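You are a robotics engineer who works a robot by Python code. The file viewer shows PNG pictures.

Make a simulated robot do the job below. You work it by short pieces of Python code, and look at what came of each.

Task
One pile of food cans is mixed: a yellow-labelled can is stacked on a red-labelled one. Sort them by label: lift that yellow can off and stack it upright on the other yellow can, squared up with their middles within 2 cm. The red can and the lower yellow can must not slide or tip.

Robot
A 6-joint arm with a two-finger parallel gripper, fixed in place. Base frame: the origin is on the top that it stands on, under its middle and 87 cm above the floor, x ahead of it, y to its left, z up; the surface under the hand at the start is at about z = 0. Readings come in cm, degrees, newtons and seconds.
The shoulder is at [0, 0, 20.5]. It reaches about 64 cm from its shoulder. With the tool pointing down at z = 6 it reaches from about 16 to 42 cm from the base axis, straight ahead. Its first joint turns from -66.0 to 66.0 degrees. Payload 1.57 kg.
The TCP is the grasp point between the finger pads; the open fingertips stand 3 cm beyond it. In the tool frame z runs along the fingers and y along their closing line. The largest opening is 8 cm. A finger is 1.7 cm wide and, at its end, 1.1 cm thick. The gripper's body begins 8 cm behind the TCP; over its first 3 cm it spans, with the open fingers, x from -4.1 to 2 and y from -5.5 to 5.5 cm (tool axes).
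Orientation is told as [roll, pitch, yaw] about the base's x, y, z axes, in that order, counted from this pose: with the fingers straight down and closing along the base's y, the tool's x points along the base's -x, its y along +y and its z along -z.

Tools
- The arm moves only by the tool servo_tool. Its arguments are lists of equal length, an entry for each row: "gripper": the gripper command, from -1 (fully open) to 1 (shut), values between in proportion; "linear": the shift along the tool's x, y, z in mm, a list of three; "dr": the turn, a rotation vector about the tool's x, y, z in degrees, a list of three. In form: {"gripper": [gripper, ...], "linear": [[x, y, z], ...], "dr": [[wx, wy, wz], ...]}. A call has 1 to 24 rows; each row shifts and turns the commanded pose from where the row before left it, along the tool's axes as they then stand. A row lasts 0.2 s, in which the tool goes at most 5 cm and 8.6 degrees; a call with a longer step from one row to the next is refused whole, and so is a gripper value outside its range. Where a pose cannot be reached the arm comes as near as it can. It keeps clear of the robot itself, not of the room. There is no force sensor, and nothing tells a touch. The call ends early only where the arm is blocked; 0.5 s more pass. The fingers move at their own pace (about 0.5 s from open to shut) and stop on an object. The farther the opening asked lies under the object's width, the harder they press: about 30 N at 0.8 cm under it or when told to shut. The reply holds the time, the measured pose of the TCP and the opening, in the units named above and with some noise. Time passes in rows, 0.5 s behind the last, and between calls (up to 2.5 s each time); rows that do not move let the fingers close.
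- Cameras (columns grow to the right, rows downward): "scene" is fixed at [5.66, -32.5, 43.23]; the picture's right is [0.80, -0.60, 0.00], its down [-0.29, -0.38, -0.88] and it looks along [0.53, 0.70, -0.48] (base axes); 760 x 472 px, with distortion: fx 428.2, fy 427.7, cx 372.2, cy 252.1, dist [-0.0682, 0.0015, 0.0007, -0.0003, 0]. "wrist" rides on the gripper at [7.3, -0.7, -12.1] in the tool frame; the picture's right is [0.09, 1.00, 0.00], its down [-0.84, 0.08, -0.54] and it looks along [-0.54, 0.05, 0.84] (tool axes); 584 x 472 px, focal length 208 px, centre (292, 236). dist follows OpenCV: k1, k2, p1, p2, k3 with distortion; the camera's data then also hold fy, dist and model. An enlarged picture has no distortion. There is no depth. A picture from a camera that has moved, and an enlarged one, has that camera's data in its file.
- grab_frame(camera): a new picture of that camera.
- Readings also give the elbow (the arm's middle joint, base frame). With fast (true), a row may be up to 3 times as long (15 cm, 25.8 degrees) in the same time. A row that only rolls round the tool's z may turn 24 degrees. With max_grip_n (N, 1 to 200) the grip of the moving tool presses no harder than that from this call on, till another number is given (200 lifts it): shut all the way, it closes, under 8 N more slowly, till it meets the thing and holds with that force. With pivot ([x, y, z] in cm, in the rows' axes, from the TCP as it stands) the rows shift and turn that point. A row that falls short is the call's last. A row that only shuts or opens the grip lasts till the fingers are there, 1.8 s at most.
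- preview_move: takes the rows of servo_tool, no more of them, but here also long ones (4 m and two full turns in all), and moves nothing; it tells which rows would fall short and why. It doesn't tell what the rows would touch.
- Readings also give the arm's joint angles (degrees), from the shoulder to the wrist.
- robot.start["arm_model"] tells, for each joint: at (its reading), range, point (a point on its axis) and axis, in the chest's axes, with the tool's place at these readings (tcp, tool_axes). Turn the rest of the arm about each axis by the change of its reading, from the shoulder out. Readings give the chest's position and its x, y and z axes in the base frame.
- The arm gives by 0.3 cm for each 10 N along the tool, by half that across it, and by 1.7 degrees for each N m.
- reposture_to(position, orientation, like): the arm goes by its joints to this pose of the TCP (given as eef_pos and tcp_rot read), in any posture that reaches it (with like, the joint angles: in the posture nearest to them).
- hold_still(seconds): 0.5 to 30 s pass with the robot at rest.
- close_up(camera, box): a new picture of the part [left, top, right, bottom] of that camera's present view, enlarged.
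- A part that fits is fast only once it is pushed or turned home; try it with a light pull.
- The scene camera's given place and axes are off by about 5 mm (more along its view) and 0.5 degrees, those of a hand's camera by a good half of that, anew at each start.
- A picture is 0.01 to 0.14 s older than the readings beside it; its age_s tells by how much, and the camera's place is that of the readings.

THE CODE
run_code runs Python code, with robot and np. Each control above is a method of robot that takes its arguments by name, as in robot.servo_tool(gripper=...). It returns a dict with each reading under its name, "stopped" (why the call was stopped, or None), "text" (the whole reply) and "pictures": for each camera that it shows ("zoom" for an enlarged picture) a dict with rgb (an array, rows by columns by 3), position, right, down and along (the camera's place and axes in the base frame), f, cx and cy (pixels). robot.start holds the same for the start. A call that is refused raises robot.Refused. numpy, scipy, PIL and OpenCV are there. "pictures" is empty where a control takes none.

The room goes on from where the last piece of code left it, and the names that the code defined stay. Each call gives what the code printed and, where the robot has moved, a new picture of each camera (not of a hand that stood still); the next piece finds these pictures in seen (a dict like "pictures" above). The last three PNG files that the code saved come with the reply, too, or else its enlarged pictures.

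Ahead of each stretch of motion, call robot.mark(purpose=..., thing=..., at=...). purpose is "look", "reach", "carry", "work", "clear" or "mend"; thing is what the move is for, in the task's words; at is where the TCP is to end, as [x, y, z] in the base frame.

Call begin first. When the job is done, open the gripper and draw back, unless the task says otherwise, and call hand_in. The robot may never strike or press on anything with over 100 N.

Request:
begin()

```text
The code runs in /workdir/runs/start0.
time_s: 0.0
eef_pos: [22.36, -5.38, 30.75]
tcp_rot: [0.0, 0.0, 0.0]
grip_width: 7.97
joint angles: [3.4, 8.1, 0.0, 59.8, 0.0, 112.1, -3.4]
elbow: [5.71, -0.31, 42.44]
chest position: [0.02, -0.08, 20.52]
chest axes: [[1.0, -0.0002, 0.0], [0.0002, 1.0, 0.0], [0.0, 0.0, 1.0]]
at 0 s; pictures: scene, wrist
```

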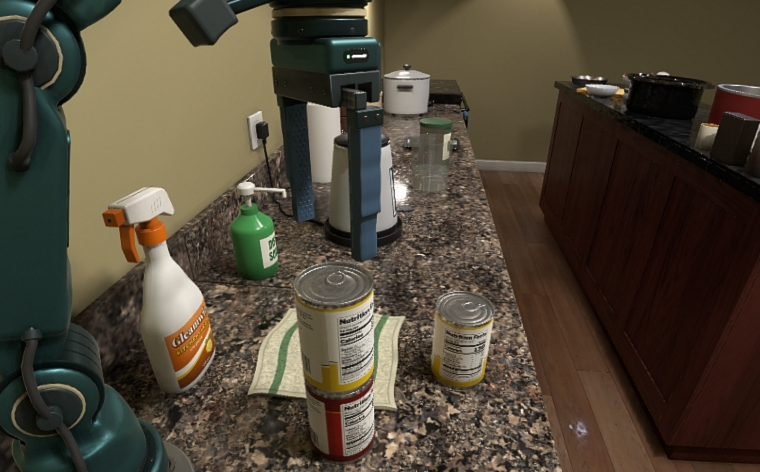

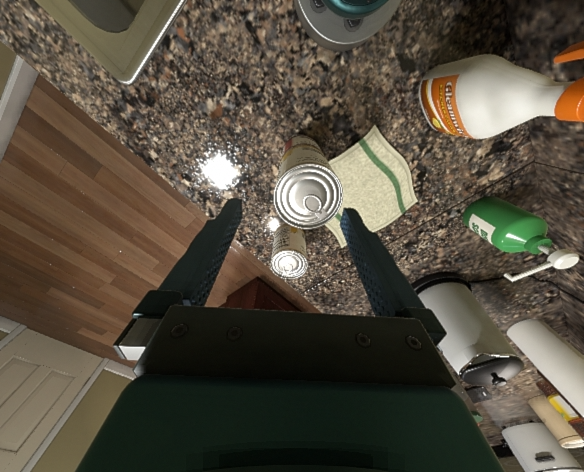

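```python
s=robot.start
print(s.keys())
for k,v in s.items():
    if k!='pictures': print(k,v)
for c,p in s['pictures'].items():
    print(c,{k:v for k,v in p.items() if k!='rgb'})
z1=robot.close_up(camera='scene',box=[260,240,420,472])
z2=robot.close_up(camera='scene',box=[400,275,530,405])
z3=robot.close_up(camera='wrist',box=[240,120,380,290])
for z in (z1,z2,z3):
    p=z['pictures']['zoom'];print(z['text'],p['rgb'].shape,{k:v for k,v in p.items() if k!='rgb'})
```

```text
dict_keys(['stopped', 'text', 'time_s', 'eef_pos', 'tcp_rot', 'grip_width', 'joint angles', 'elbow', 'chest position', 'chest axes', 'pictures', 'arm_model'])
stopped None
text time_s: 0.0
eef_pos: [22.36, -5.38, 30.75]
tcp_rot: [0.0, 0.0, 0.0]
grip_width: 7.97
joint angles: [3.4, 8.1, 0.0, 59.8, 0.0, 112.1, -3.4]
elbow: [5.71, -0.31, 42.44]
chest position: [0.02, -0.08, 20.52]
chest axes: [[1.0, -0.0002, 0.0], [0.0002, 1.0, 0.0], [0.0, 0.0, 1.0]]
time_s 0.0
eef_pos [22.36, -5.38, 30.75]
tcp_rot [0.0, 0.0, 0.0]
grip_width 7.97
joint angles [3.4, 8.1, 0.0, 59.8, 0.0, 112.1, -3.4]
elbow [5.71, -0.31, 42.44]
chest position [0.02, -0.08, 20.52]
chest axes [[1.0, -0.0002, 0.0], [0.0002, 1.0, 0.0], [0.0, 0.0, 1.0]]
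arm_model {'at': [3.37, 8.12, 0.0, 59.76, -0.02, 112.11, -3.38], 'range': [[-64.0, 64.0], [-84.0, 118.0], [0.0, 0.0], [2.0, 147.0], [-164.0, 164.0], [-115.0, 115.0], [-172.0, 172.0]], 'point': [[0.0, 0.0, -10.5], [0.0, 0.0, 0.0], [0.96, -0.06, 6.74], [5.52, -0.32, 22.12], [10.35, -0.61, 26.62], [22.26, -5.36, 31.57], [22.27, -5.36, 25.67]], 'axis': [[0.0, 0.0, -1.0], [0.0587, 0.9983, 0.0], [0.0, 0.0, 0.0], [0.0587, 0.9983, 0.0], [0.9248, -0.0544, 0.3766], [0.0588, 0.9983, -0.0003], [0.0001, -0.0003, -1.0]], 'slides': [False, False, False, False, False, False, False], 'tcp': [22.27, -5.36, 10.17], 'tool_axes': [[-1.0, -0.0001, -0.0001], [-0.0001, 1.0, -0.0003], [0.0001, -0.0003, -1.0]]}
scene {'position': array([  5.66, -32.5 ,  43.23]), 'right': array([ 0.7976, -0.6032,  0.    ]), 'down': array([-0.2884, -0.3814, -0.8783]), 'along': array([ 0.5298,  0.7005, -0.4782]), 'f': 428.2, 'cx': 372.2, 'cy': 252.1, 'fy': 427.7, 'dist': array([-0.0682,  0.0015,  0.0007, -0.0003,  0.    ]), 'model': 'radial', 'age_s': 0.03}
wrist {'position': array([14.88, -6.23, 42.78]), 'right': array([-9.180e-02,  9.958e-01, -6.000e-04]), 'down': array([0.8365, 0.0774, 0.5426]), 'along': array([ 0.5403,  0.0493, -0.84  ]), 'f': 207.7, 'cx': 292.0, 'cy': 236.0, 'age_s': 0.04}
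1.99 times; it has an f, cx and cy of its own (473, 760, 3) {'position': array([  5.66, -32.5 ,  43.23]), 'right': array([ 0.7976, -0.6032,  0.    ]), 'down': array([-0.2884, -0.3814, -0.8783]), 'along': array([ 0.5298,  0.7005, -0.4782]), 'f': 852.5, 'cx': 445.6, 'cy': 24.2, 'age_s': 0.03}
3.55 times; it has an f, cx and cy of its own (473, 760, 3) {'position': array([  5.66, -32.5 ,  43.23]), 'right': array([ 0.7976, -0.6032,  0.    ]), 'down': array([-0.2884, -0.3814, -0.8783]), 'along': array([ 0.5298,  0.7005, -0.4782]), 'f': 1522.2, 'cx': 44.6, 'cy': -81.5, 'age_s': 0.03}
2.78 times; it has an f, cx and cy of its own (472, 584, 3) {'position': array([14.88, -6.23, 42.78]), 'right': array([-9.180e-02,  9.958e-01, -6.000e-04]), 'down': array([0.8365, 0.0774, 0.5426]), 'along': array([ 0.5403,  0.0493, -0.84  ]), 'f': 576.8, 'cx': 242.0, 'cy': 322.1, 'age_s': 0.04}
at 0 s; pictures: 002_zoom.png, 003_zoom.png, 004_zoom.png
```

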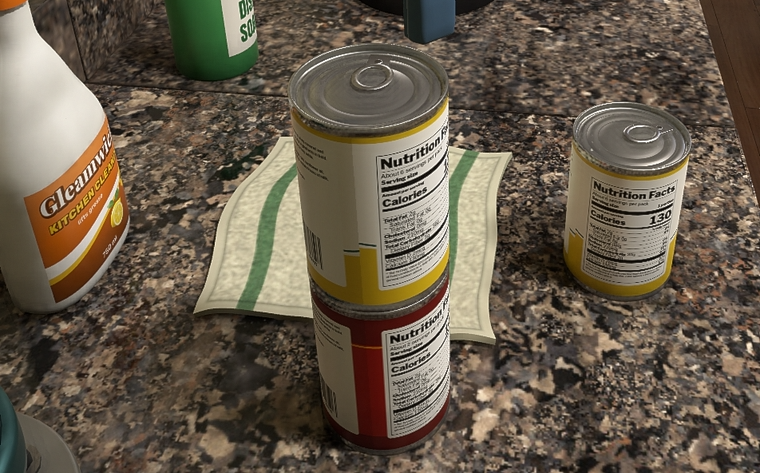

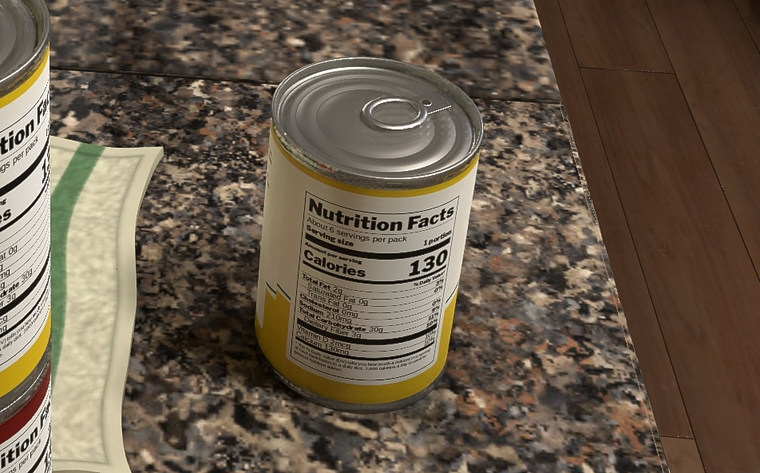

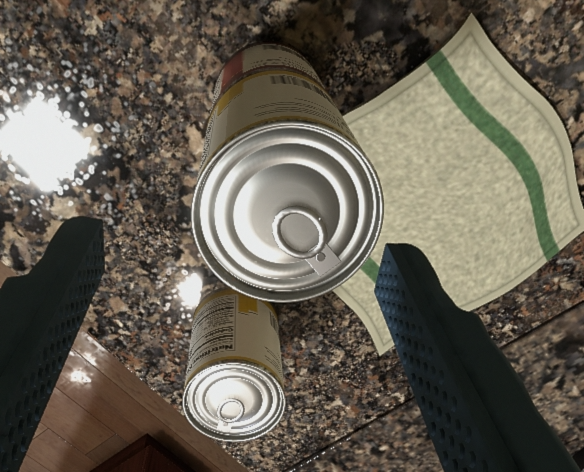

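```python
import cv2
from scipy.optimize import least_squares
from PIL import Image
P1=z1['pictures']['zoom'];P2=z2['pictures']['zoom'];P3=z3['pictures']['zoom']
def ray(p,u,v):
    d=p['along']+p['right']*(u-p['cx'])/p['f']+p['down']*(v-p['cy'])/p['f']
    return np.array(p['position']),d/np.linalg.norm(d)
def onz(p,u,v,z):
    o,d=ray(p,u,v);return o+d*(z-o[2])/d[2]
def proj(p,X):
    d=np.atleast_2d(X)-p['position']
    w=d@p['along']
    return np.stack([p['cx']+p['f']*(d@p['right'])/w,p['cy']+p['f']*(d@p['down'])/w],1)
def circ(x,y,z,r,n=200):
    t=np.linspace(0,2*np.pi,n);return np.stack([x+r*np.cos(t),y+r*np.sin(t),z+0*t],1)
def tri(obs):
    A=np.zeros((3,3));b=np.zeros(3)
    for p,u,v in obs:
        o,d=ray(p,u,v);M=np.eye(3)-np.outer(d,d);A+=M;b+=M@o
    X=np.linalg.solve(A,b)
    return X,[np.linalg.norm(np.cross(X-ray(p,u,v)[0],ray(p,u,v)[1])) for p,u,v in obs]
print(tri([(P1,369,87),(P3,288,212)]))
print(tri([(P2,378,119),(P3,234,402)]))
za=robot.close_up(camera='scene',box=[280,252,392,330]);zb=robot.close_up(camera='wrist',box=[262,150,355,240]);zc=robot.close_up(camera='wrist',box=[250,215,329,290])
PA,PB,PC=[z['pictures']['zoom'] for z in (za,zb,zc)]
```

```text
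(array([23.11676541, -3.65551251, 21.68789913]), [np.float64(0.1049395251049774), np.float64(0.10493952510497905)])
(array([42.09524206, -4.27967189, 10.9291856 ]), [np.float64(0.12792831852578643), np.float64(0.12792831852578856)])
at 0 s; pictures: 005_zoom.png, 006_zoom.png, 007_zoom.png
```

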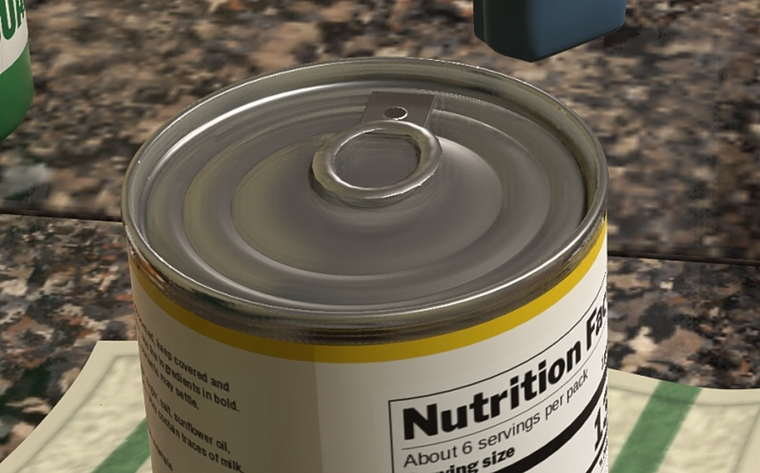

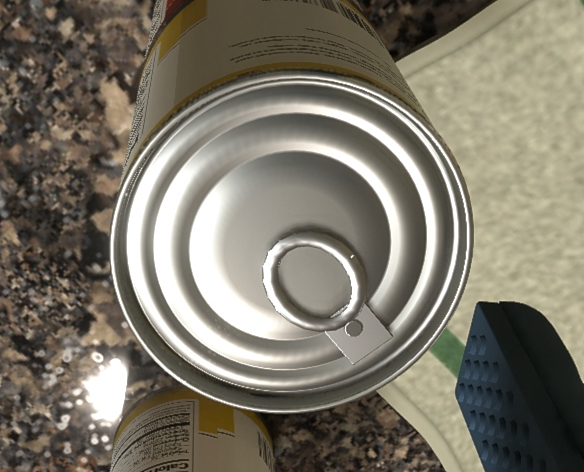

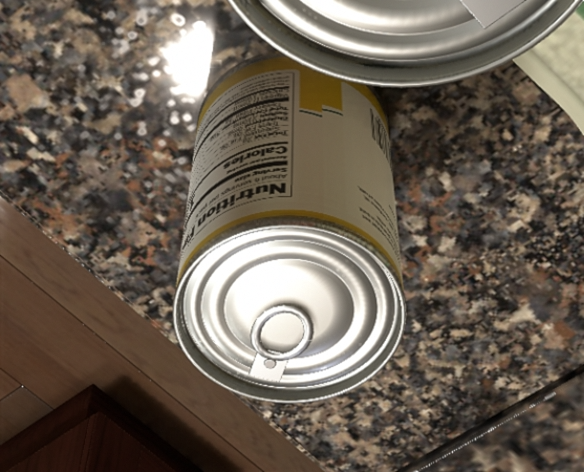

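```python
def fit(obs,x0):
    def res(q):
        r=[]
        for p,pts in obs:
            for u,v in pts:
                X=onz(p,u,v,q[2]);r.append(np.hypot(X[0]-q[0],X[1]-q[1])-q[3])
        return np.array(r)
    o=least_squares(res,x0);return o.x,np.round(o.fun,2)
A_s=[(122,198),(608,180),(380,57),(250,81),(500,76),(165,128),(580,128),(365,319),(200,285),(540,274)]
A_w=[(110,243),(474,238),(293,74),(293,413),(162,124),(420,122),(165,363),(420,363)]
B_s=[(272,106),(484,130),(365,57),(380,181),(300,70),(450,83),(320,166),(455,168)]
B_w=[(174,312),(406,311),(290,225),(289,402),(210,247),(372,250),(205,372),(375,372)]
qA,r=fit([(PA,A_s),(PB,A_w)],[23,-3.6,21.7,3.7]);print(qA,r)
qB,r=fit([(P2,B_s),(PC,B_w)],[42,-4.3,10.9,3.7]);print(qB,r)
def overlay(p,cs,name):
    im=p['rgb'].copy()
    for c in cs:
        uv=proj(p,circ(*c,n=70))
        for u,v in uv: cv2.circle(im,(int(round(u)),int(round(v))),1,(0,255,255),-1)
    Image.fromarray(im).save(name)
cs=[qA,qB,[qA[0],qA[1],qA[2]/2,qA[3]],[qA[0],qA[1],0,qA[3]],[qB[0],qB[1],0,qB[3]]]
overlay(P1,cs,'o1.png');overlay(P2,cs,'o2.png');overlay(P3,cs,'o3.png')
```

```text
[23.27290272 -3.58624191 21.80174116  3.69258065] [ 0.23 -0.16  0.01  0.04 -0.16  0.11 -0.29  0.07  0.08 -0.03  0.13 -0.1
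 -0.22  0.24  0.01 -0.29  0.14  0.17]
[42.19589689 -4.22551902 10.9427649   3.71629267] [ 0.18 -0.15 -0.01  0.15  0.06 -0.19  0.28 -0.1   0.05 -0.1  -0.25  0.21
 -0.09 -0.2   0.15  0.01]
at 0 s; pictures: o1.png, o2.png, o3.png
```

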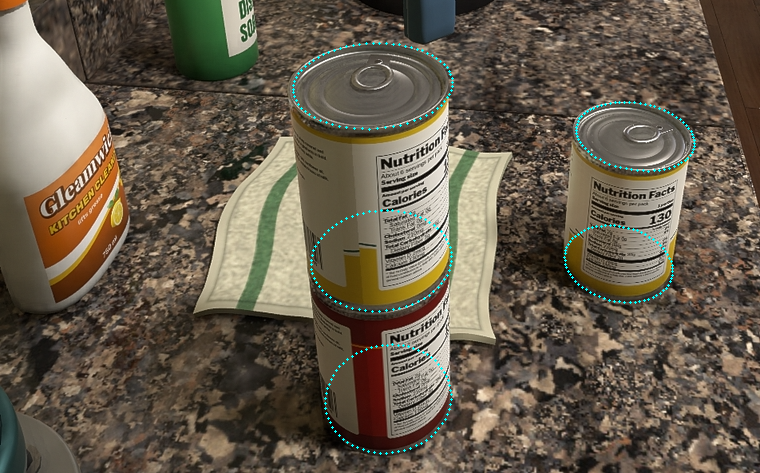

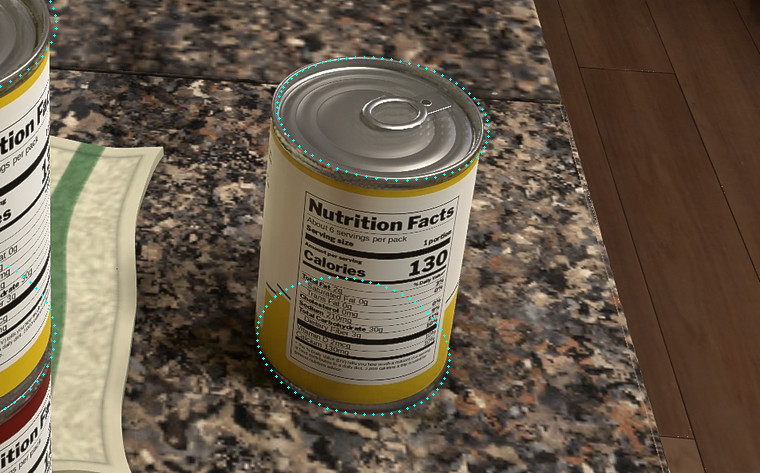

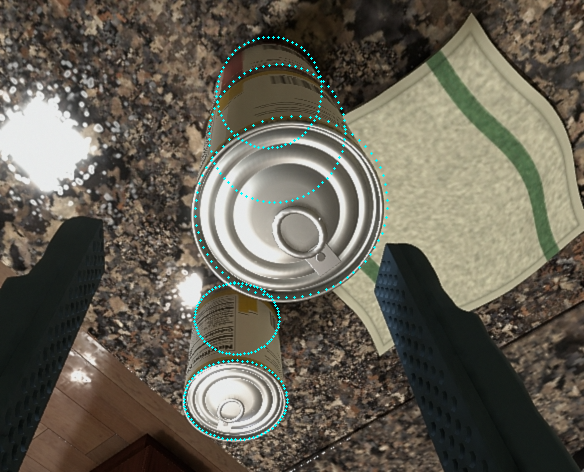

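```python
from scipy.spatial.transform import Rotation as Rot
R0=np.diag([-1.,1,-1])
def Rof(rpy): return Rot.from_euler('xyz',rpy,degrees=True).as_matrix()@R0
zl=robot.close_up(camera='wrist',box=[195,185,275,250]);zr=robot.close_up(camera='wrist',box=[315,195,395,260])
PL,PR=zl['pictures']['zoom'],zr['pictures']['zoom']
tcp=np.array(s['eef_pos']);R=Rof(s['tcp_rot'])
for p,sg,nm in((PL,-1,'l.png'),(PR,1,'r.png')):
    im=p['rgb'].copy()
    for x in(-.85,.85):
        for z in (3,2,1,0):
            for y in (3.985,5.085):
                u,v=proj(p,tcp+R@np.array([x,sg*y,z]))[0]
                cv2.circle(im,(int(round(u)),int(round(v))),2,(255,0,0) if y<4.5 else (0,255,0),-1)
    Image.fromarray(im).save(nm)
def rows_to(p0,Ra,wps):
    L=[];D=[];p=np.array(p0,float);Rc=Ra
    for q,Rn in wps:
        L.append((Rc.T@(np.array(q)-p)*10).tolist());D.append(Rot.from_matrix(Rc.T@Rn).as_rotvec(degrees=True).tolist());p=np.array(q,float);Rc=Rn
    return L,D
for th in (20,25,30):
    Rg=Rof([0,-th,0]);print(Rg[:,2])
    g=np.array([23.3,-3.6,17.8])
    w=[(g-Rg[:,2]*9,Rg),(g,Rg),(g+[0,0,3.5],Rg),([42.2,-4.2,21.3],Rg),([42.2,-4.2,17.8],Rg),(np.array([42.2,-4.2,17.8])-Rg[:,2]*10,Rg)]
    L,D=rows_to(tcp,R,w)
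    print(th,robot.preview_move(gripper=[-1]*len(L),linear=L,dr=D)['text'])
```

```text
[ 0.34202014  0.         -0.93969262]
20 every row is in reach
[ 0.42261826  0.         -0.90630779]
25 every row is in reach
[ 0.5        0.        -0.8660254]
30 every row is in reach
at 0 s; pictures: scene, wrist, l.png, r.png
```

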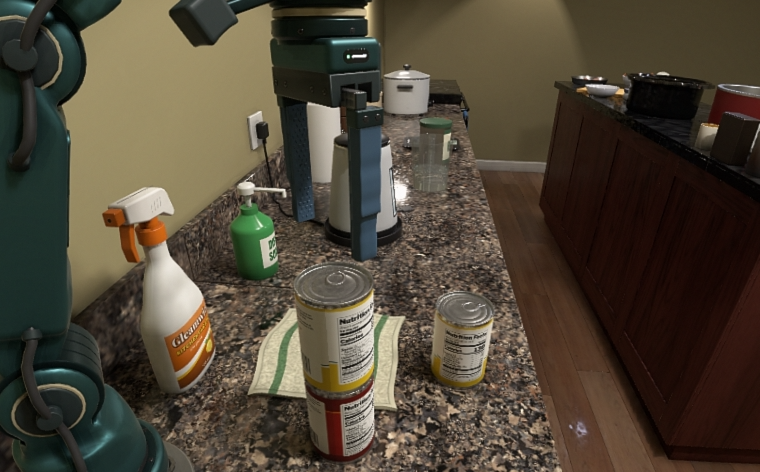

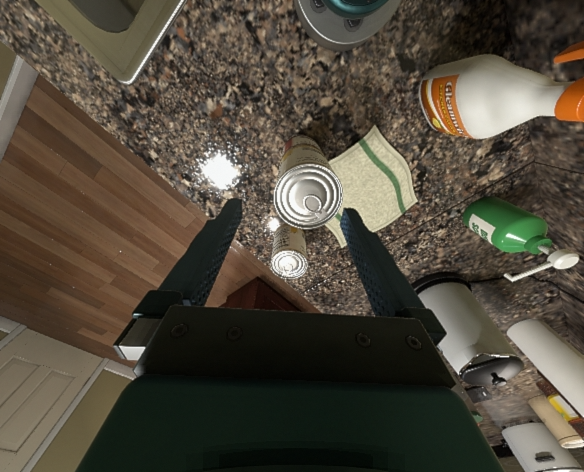

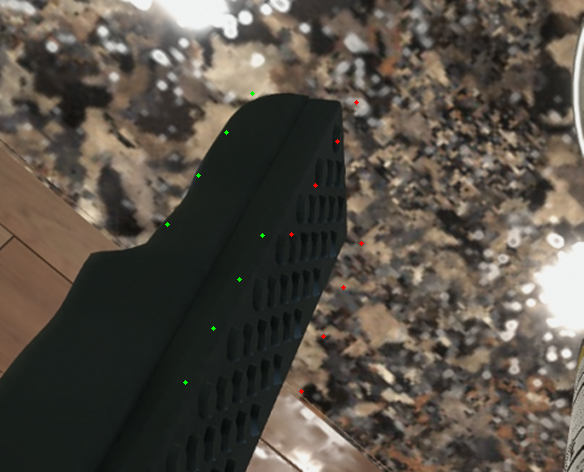

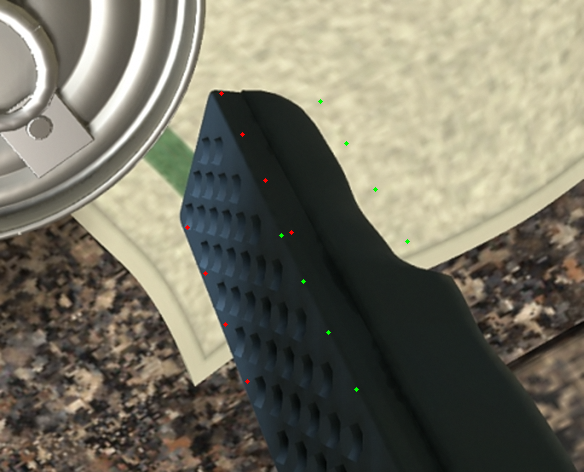

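```python
from scipy.spatial.transform import Slerp
print(fit([(PB,A_w)],[23,-3.6,21.7,3.7])[0], fit([(PA,A_s)],[23,-3.6,21.7,3.7])[0])
for z in (21.6,21.8,22.0):
    pts=np.array([onz(PB,u,v,z)[:2] for u,v in A_w]);print(z,least_squares(lambda q:np.hypot(*(pts-q[:2]).T)-q[2],[23,-3.6,3.7]).x)
Rg=Rof([0,-22,0]);ax=Rg[:,2]
cmd_p=np.array([22.33,-5.38,30.72]);cmd_R=Rof([0,0,0])
def ease(n):
    t=np.arange(1,n+1)/n;return t*t*(3-2*t)
def go(wps,grip,**kw):
    global cmd_p,cmd_R
    L,D=rows_to(cmd_p,cmd_R,wps)
    G=[grip]*len(L) if np.isscalar(grip) else list(grip)
    r=robot.servo_tool(gripper=G,linear=L,dr=D,**kw)
    cmd_p=np.array(wps[-1][0],float);cmd_R=wps[-1][1]
    print(r['text'],'\ncmd',cmd_p);return r
def line(q,Rn,n):
    sl=Slerp([0,1],Rot.from_matrix([cmd_R,Rn]))
    return [(cmd_p+(np.array(q)-cmd_p)*t,sl(t).as_matrix()) for t in ease(n)]
g=np.array([23.4,-3.6,17.8]);pre=g-ax*8.6
robot.mark(purpose='reach',thing='yellow can stacked on the red can',at=g.tolist())
r=go(line(pre,Rg,7),-1)
```

```text
[ 1.48800017e+01 -6.22999948e+00  4.27799958e+01  7.47728233e-07] [ 5.66008244e+00 -3.24998630e+01  4.32298987e+01  1.74510919e-05]
21.6 [23.58899061 -3.63742957  3.74617099]
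21.8 [23.50675274 -3.66191088  3.71079638]
22.0 [23.42451487 -3.68639218  3.67542178]
time_s: 1.9
eef_pos: [20.14, -3.58, 25.8]
tcp_rot: [0.0, -22.1, 0.0]
grip_width: 7.97
joint angles: [-2.3, -24.5, 0.0, 111.4, -0.9, 71.0, 2.5]
elbow: [-7.25, -0.23, 42.21]
joints allow a turn about the tool's z of: [170.0, -170.0]
chest position: [0.02, -0.08, 20.52]
chest axes: [[1.0, 0.0, 0.0], [0.0, 1.0, 0.0], [0.0, 0.0, 1.0]] 
cmd [20.1783833  -3.6        25.77378115]
at 2 s; pictures: scene, wrist
```

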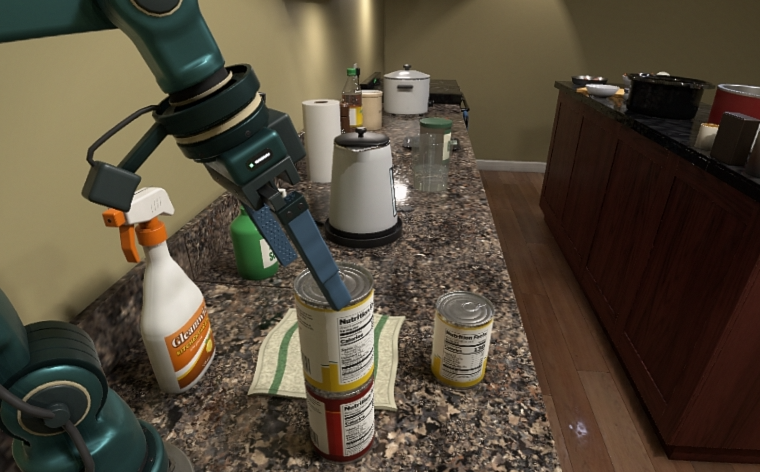

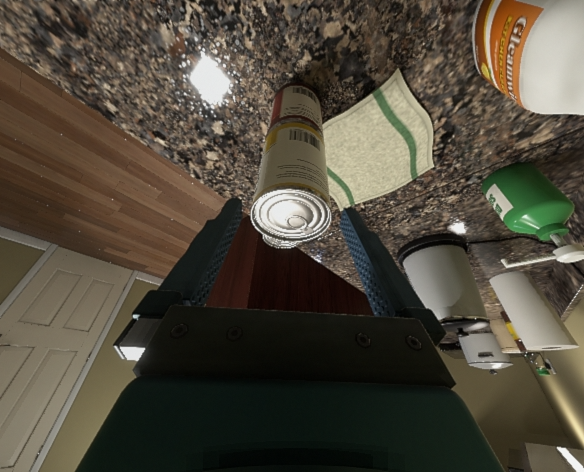

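```python
r_pre=r
zd=robot.close_up(camera='wrist',box=[225,165,365,278]);PD=zd['pictures']['zoom']
print({k:v for k,v in PD.items() if k!='rgb'})
overlay(PD,[[23.5,-3.66,21.8,3.7]],'o1.png')
Image.fromarray(PD['rgb']).resize((1168,944),Image.BICUBIC).save('o2.png')
```

```text
{'position': array([ 8.79, -4.42, 34.09]), 'right': array([-0.0836,  0.996 , -0.0334]), 'down': array([0.573 , 0.0755, 0.816 ]), 'along': array([ 0.8152,  0.049 , -0.577 ]), 'f': 866.6, 'cx': 279.5, 'cy': 296.5, 'age_s': 0.017}
at 2 s; pictures: o1.png, o2.png
```

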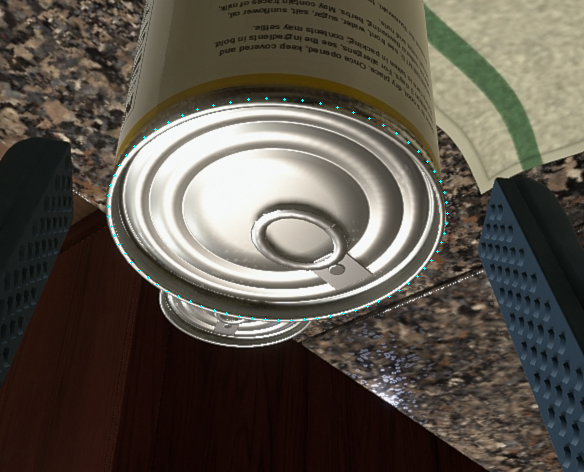

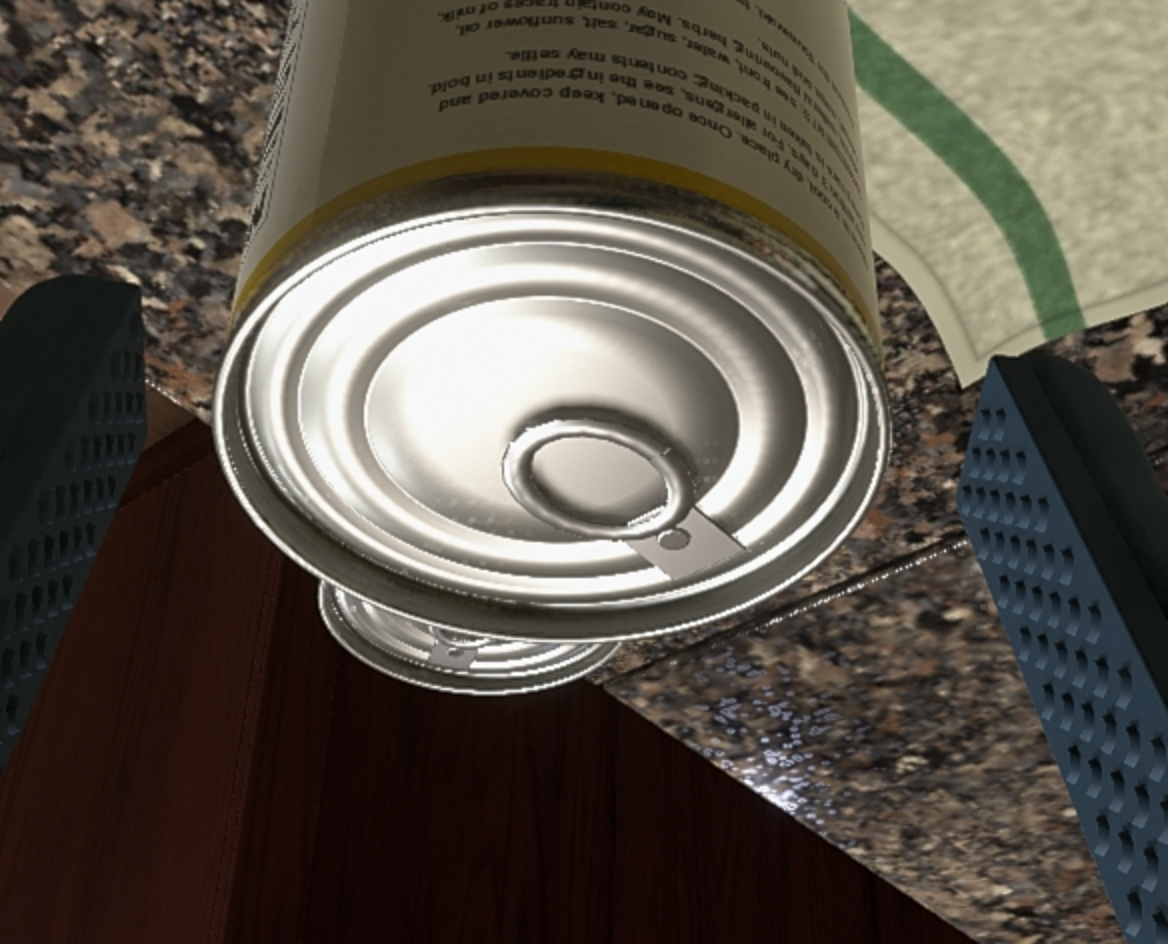

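```python
g=np.array([23.5,-3.61,17.8])
robot.mark(purpose='reach',thing='yellow can stacked on the red can',at=g.tolist())
w=line(g,Rg,7)
w+= [(g,Rg)]*2
r=go(w+[(g,Rg)],[-1]*len(w)+[1],max_grip_n=30)
r_grip=r
```

```text
time_s: 4.7
eef_pos: [23.43, -3.63, 17.77]
tcp_rot: [0.0, -21.9, 0.0]
grip_width: 7.39
joint angles: [-1.8, -14.3, 0.0, 127.8, -1.0, 44.6, 2.4]
elbow: [-3.36, -0.19, 43.09]
joints allow a turn about the tool's z of: [170.0, -170.0]
chest position: [0.02, -0.08, 20.52]
chest axes: [[1.0, 0.0, 0.0], [0.0, 1.0, 0.0], [0.0, 0.0, 1.0]] 
cmd [23.5  -3.61 17.8 ]
at 5 s; pictures: scene, wrist
```

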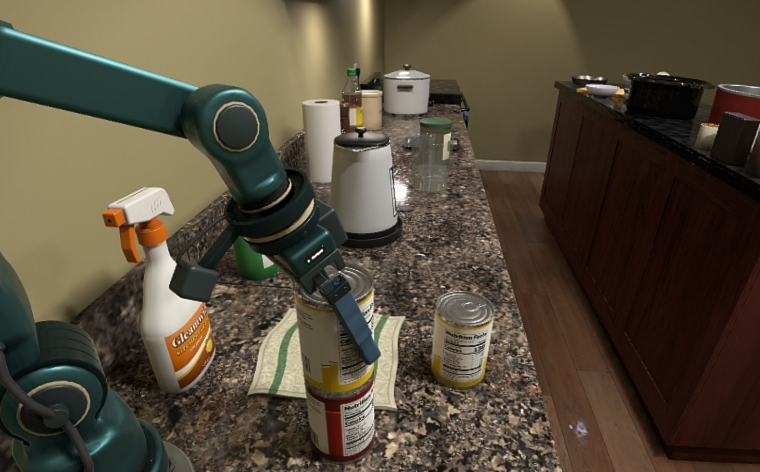

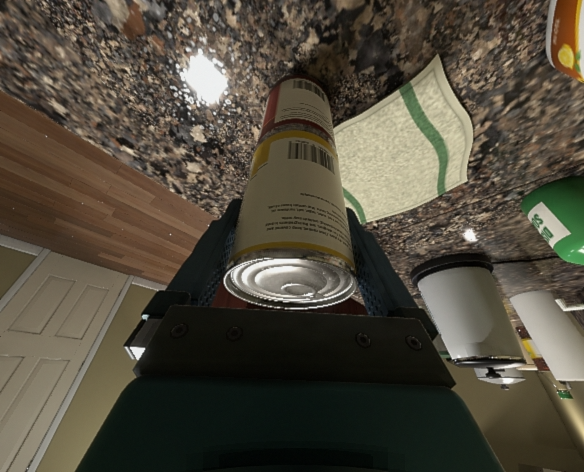

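```python
def fitz(p,pts,z):
    X=np.array([onz(p,u,v,z)[:2] for u,v in pts]);return least_squares(lambda q:np.hypot(*(X-q[:2]).T)-q[2],[*X.mean(0),3.7]).x
Aw,Bw=fitz(PB,A_w,21.8),fitz(PC,B_w,10.9);As,Bs=fitz(PA,A_s,21.8),fitz(P2,B_s,10.9)
print(Aw,Bw,Bw-Aw);print(As,Bs,Bs-As)
dlt=((Bw-Aw)+(Bs-As))[:2]/2
ze=robot.close_up(camera='scene',box=[270,250,520,472]);PE=ze['pictures']['zoom']
zf=robot.close_up(camera='wrist',box=[150,60,450,320]);PF=zf['pictures']['zoom']
tgt=np.array([g[0]+dlt[0],g[1]+dlt[1],17.8]);print(tgt)
from scipy.interpolate import CubicSpline
hov=tgt+[0,0,1.8]
# straight up first, then a flat arc
K=np.array([g,g+[0,0,1.0],g+[0,0,2.2],g+[1.0,0,3.2],g+[4,-.1,3.8],(g+tgt)/2+[0,0,4.0],tgt+[-4,.1,3.7],tgt+[-1,0,3.0],hov])
d=np.r_[0,np.cumsum(np.linalg.norm(np.diff(K,axis=0),axis=1))]
cs_=CubicSpline(d,K);w=[(cs_(t*d[-1]),Rg) for t in ease(17)]
print(np.round([q for q,_ in w],2))
robot.mark(purpose='carry',thing='yellow can onto the other yellow can',at=tgt.tolist())
r=go(w,1)
```

```text
[23.50675275 -3.66191088  3.71079638] [42.43399779 -4.28414882  3.69857119] [ 1.89272450e+01 -6.22237943e-01 -1.22251982e-02]
[23.09354219 -3.52821525  3.68860115] [42.0326938  -4.119987    3.74397673] [18.93915161 -0.59177175  0.05537558]
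[42.43319832 -4.21700485 17.8       ]
[[23.54 -3.61 18.01]
 [23.52 -3.61 18.65]
 [23.43 -3.61 19.66]
 [24.06 -3.61 20.71]
 [25.48 -3.63 21.38]
 [27.19 -3.7  21.58]
 [29.05 -3.77 21.68]
 [30.99 -3.84 21.77]
 [32.94 -3.91 21.8 ]
 [34.84 -3.98 21.75]
 [36.68 -4.05 21.63]
 [38.43 -4.12 21.5 ]
 [40.01 -4.18 21.32]
 [41.21 -4.21 20.93]
 [41.96 -4.22 20.36]
 [42.33 -4.22 19.83]
 [42.43 -4.22 19.6 ]]
time_s: 8.5
eef_pos: [42.41, -4.18, 19.49]
tcp_rot: [0.0, -21.9, 0.0]
grip_width: 7.39
joint angles: [0.3, 35.4, 0.0, 56.1, 0.1, 66.5, -0.3]
elbow: [15.18, 0.39, 37.64]
joints allow a turn about the tool's z of: [170.0, -170.0]
chest position: [0.02, -0.08, 20.52]
chest axes: [[1.0, 0.0, 0.0], [0.0, 1.0, 0.0], [0.0, 0.0, 1.0]] 
cmd [42.43319832 -4.21700485 19.6       ]
at 8 s; pictures: scene, wrist, 019_zoom.png, 020_zoom.png
```

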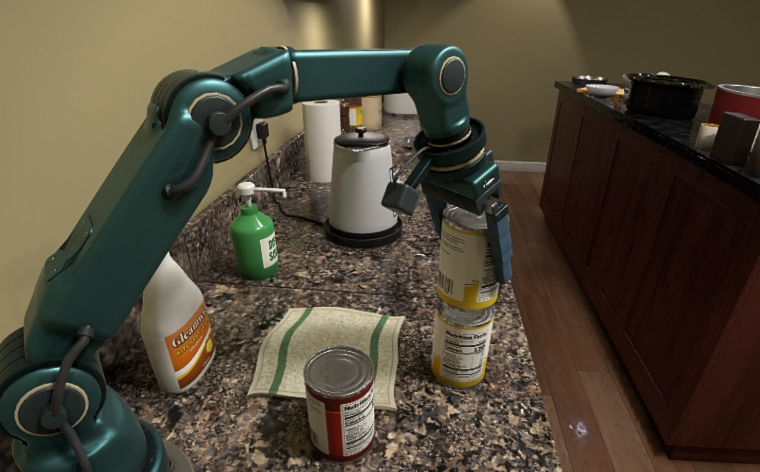

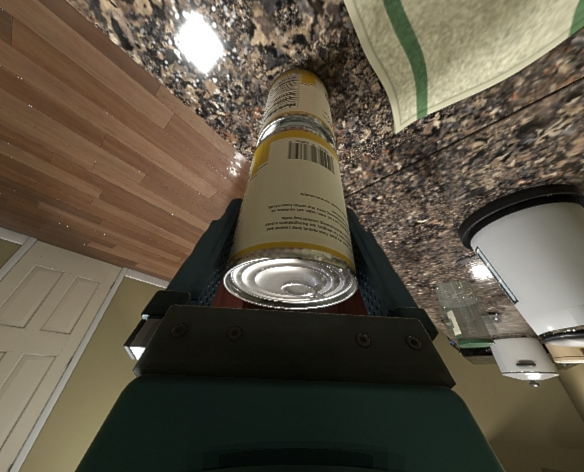

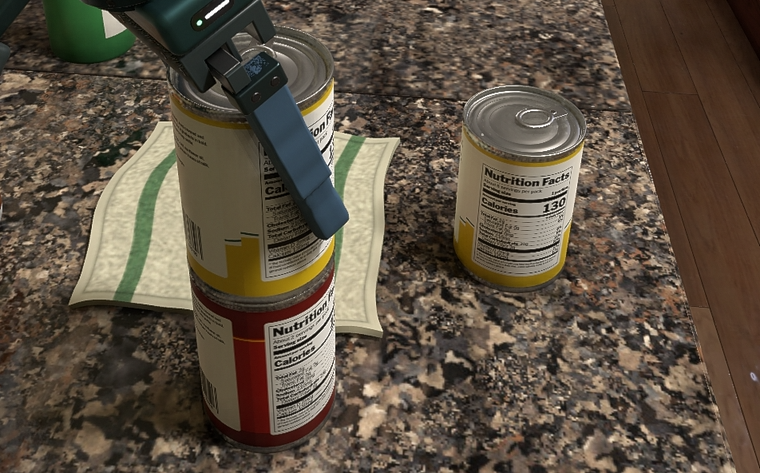

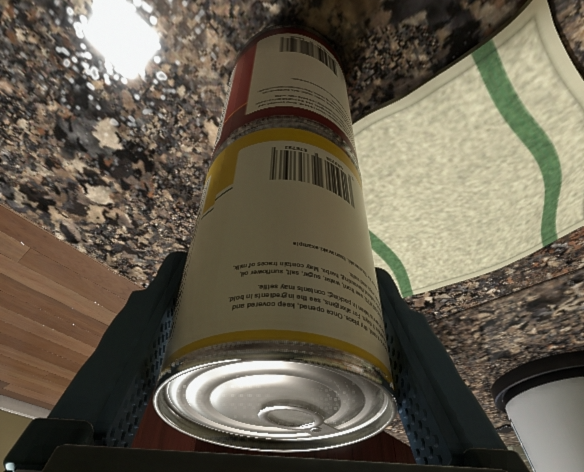

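```python
zg=robot.close_up(camera='scene',box=[400,255,530,395]);PG=zg['pictures']['zoom']
zh=robot.close_up(camera='wrist',box=[230,55,360,175]);PH=zh['pictures']['zoom']
overlay(PG,[[Bs[0],Bs[1],10.9,3.72],[Bs[0],Bs[1],12.6,3.72],[Bs[0],Bs[1],0,3.72]],'o1.png')
overlay(PH,[[Bw[0],Bw[1],10.9,3.7],[Bw[0],Bw[1],12.6,3.7],[Bw[0],Bw[1],0,3.7]],'o2.png')
Image.fromarray(PG['rgb']).save('o3.png')
```

```text
at 8 s; pictures: o1.png, o2.png, o3.png
```

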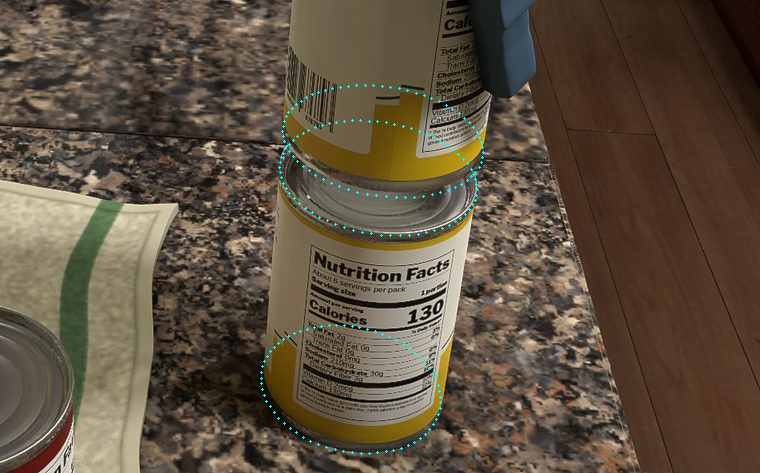

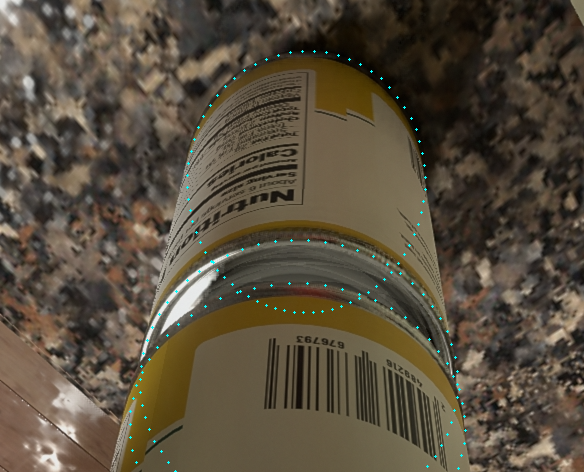

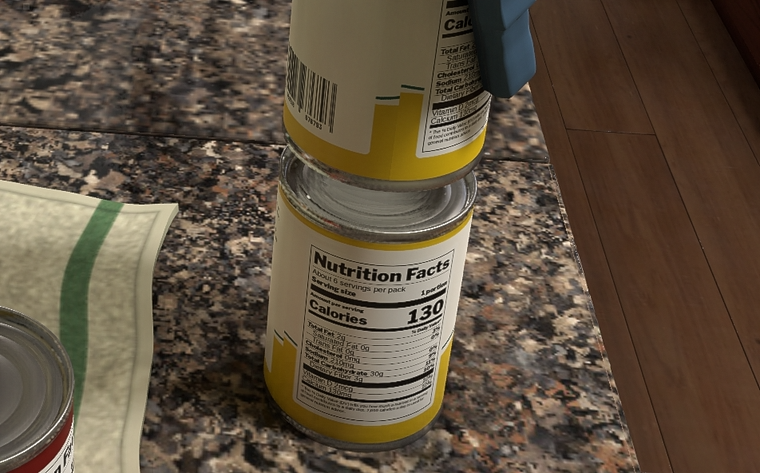

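```python
tgt=np.array([42.40,-4.24,17.72])
robot.mark(purpose='carry',thing='yellow can onto the other yellow can',at=tgt.tolist())
r=go(line(tgt,Rg,5),1)
zg=robot.close_up(camera='scene',box=[400,255,530,395]);zh=robot.close_up(camera='wrist',box=[230,55,360,175])
```

```text
time_s: 9.7
eef_pos: [42.31, -4.16, 17.71]
tcp_rot: [0.0, -21.9, 0.0]
grip_width: 7.39
joint angles: [0.3, 35.0, 0.0, 62.4, 0.1, 60.7, -0.4]
elbow: [15.01, -0.07, 37.64]
joints allow a turn about the tool's z of: [170.0, -170.0]
chest position: [0.02, -0.08, 20.52]
chest axes: [[1.0, 0.0, 0.0], [0.0, 1.0, 0.0], [0.0, 0.0, 1.0]] 
cmd [42.4  -4.24 17.72]
at 10 s; pictures: scene, wrist, 026_zoom.png, 027_zoom.png
```

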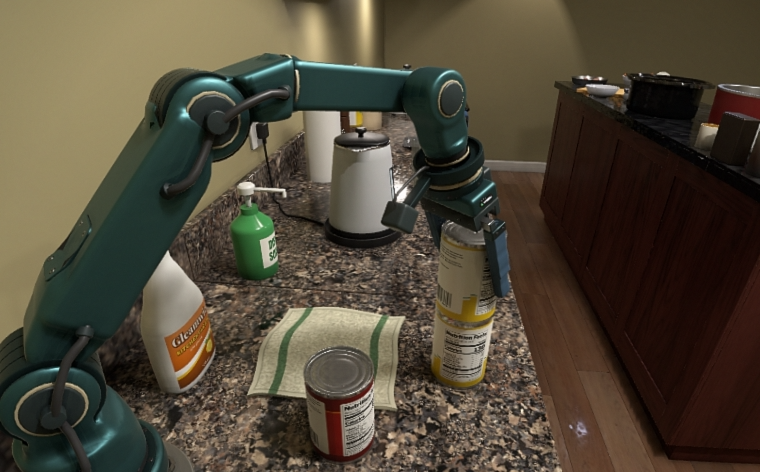

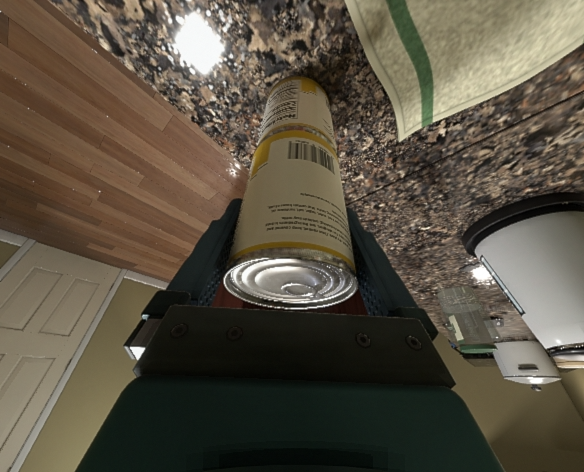

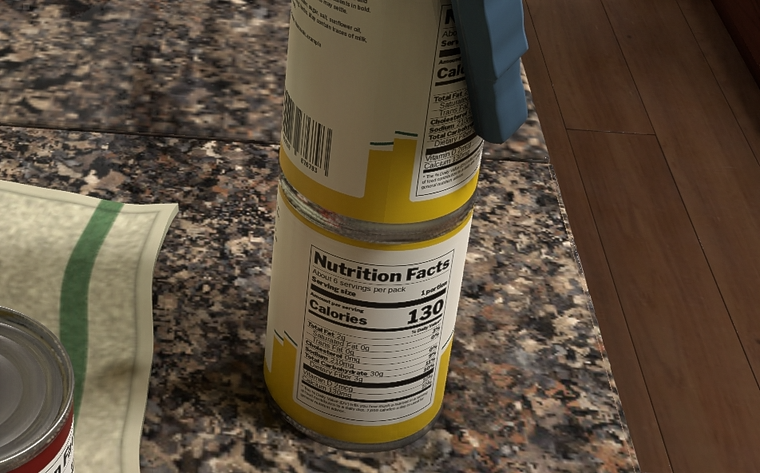

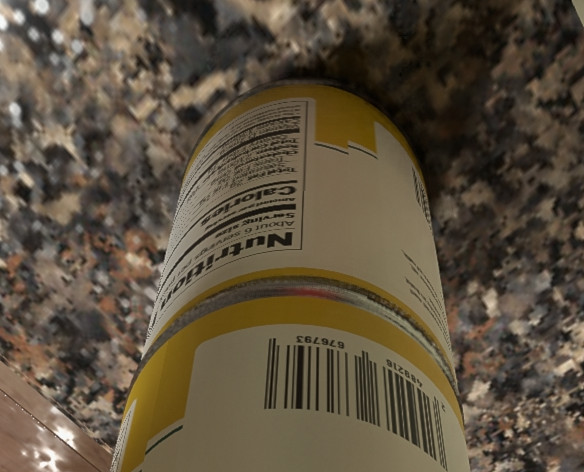

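```python
end=np.array([35.0,-4.24,29.0])
w=[(tgt,Rg)]*2+line(end,Rg,8)
L,D=rows_to(cmd_p,cmd_R,w);pv=robot.preview_move(gripper=[-1]*len(L),linear=L,dr=D)['text'];print(pv)
if 'every row' in pv:
    robot.mark(purpose='clear',thing='stacked yellow can',at=end.tolist())
    r=go(w,-1)
    zi=robot.close_up(camera='scene',box=[285,205,525,472]);PI=zi['pictures']['zoom']
    overlay(PI,[[Bs[0],Bs[1],21.8,3.72],[Bs[0],Bs[1],10.9,3.72],[Bs[0],Bs[1],0,3.72],[As[0],As[1],10.9,3.7],[As[0],As[1],0,3.7]],'o1.png')
    zj=robot.close_up(camera='scene',box=[400,210,535,395]);Image.fromarray(zj['pictures']['zoom']['rgb']).save('o2.png')
```

```text
every row is in reach
time_s: 12.4
eef_pos: [34.99, -4.33, 29.0]
tcp_rot: [0.0, -22.0, 0.0]
grip_width: 8.01
joint angles: [0.4, 17.2, 0.0, 57.3, 0.1, 83.5, -0.4]
elbow: [8.75, 0.03, 41.37]
joints allow a turn about the tool's z of: [170.0, -170.0]
chest position: [0.02, -0.08, 20.52]
chest axes: [[1.0, 0.0, 0.0], [0.0, 1.0, 0.0], [0.0, 0.0, 1.0]] 
cmd [35.   -4.24 29.  ]
at 12 s; pictures: scene, wrist, o1.png, o2.png
```

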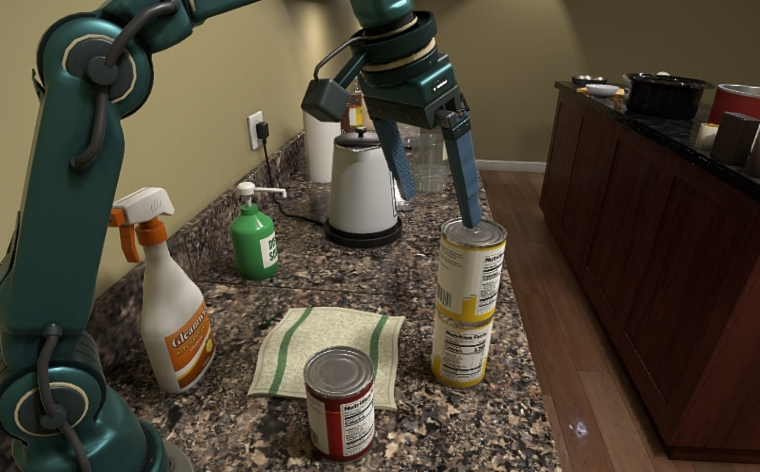

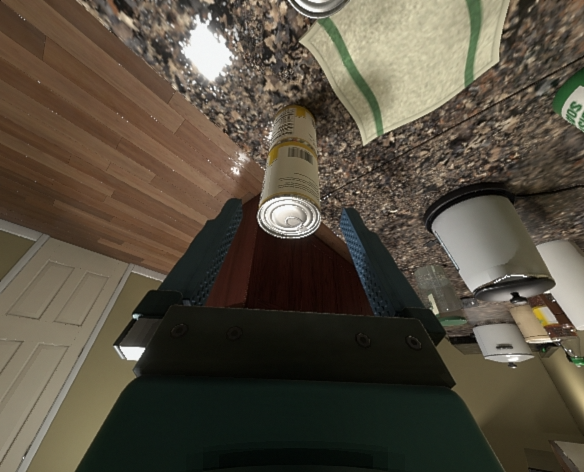

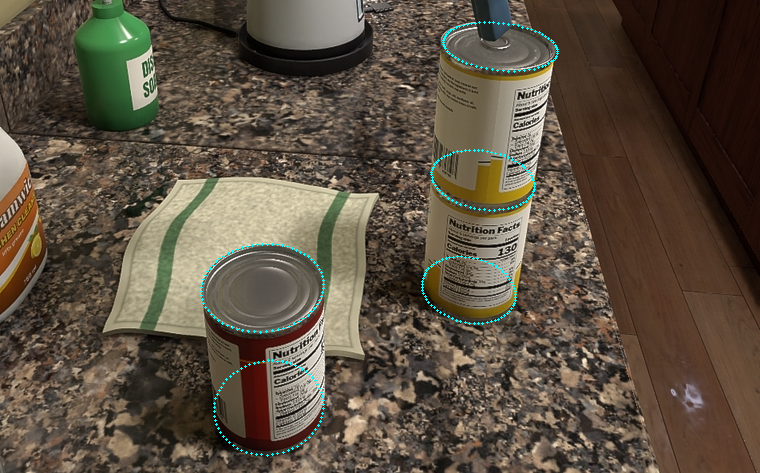

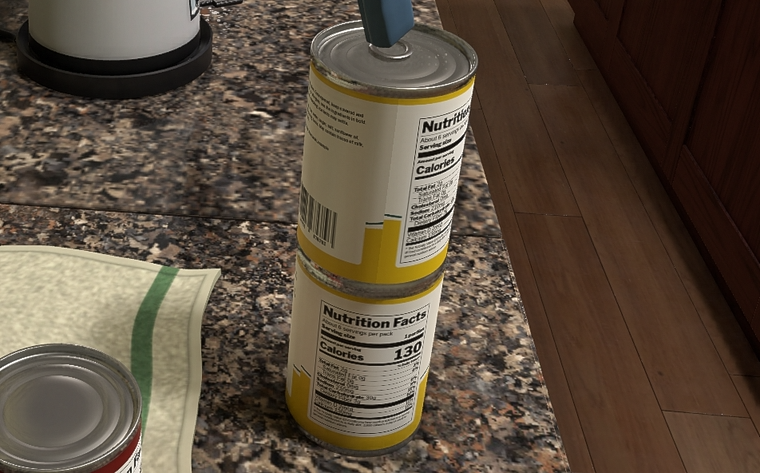

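Request:
hand_in()

```text
Handed in.
```

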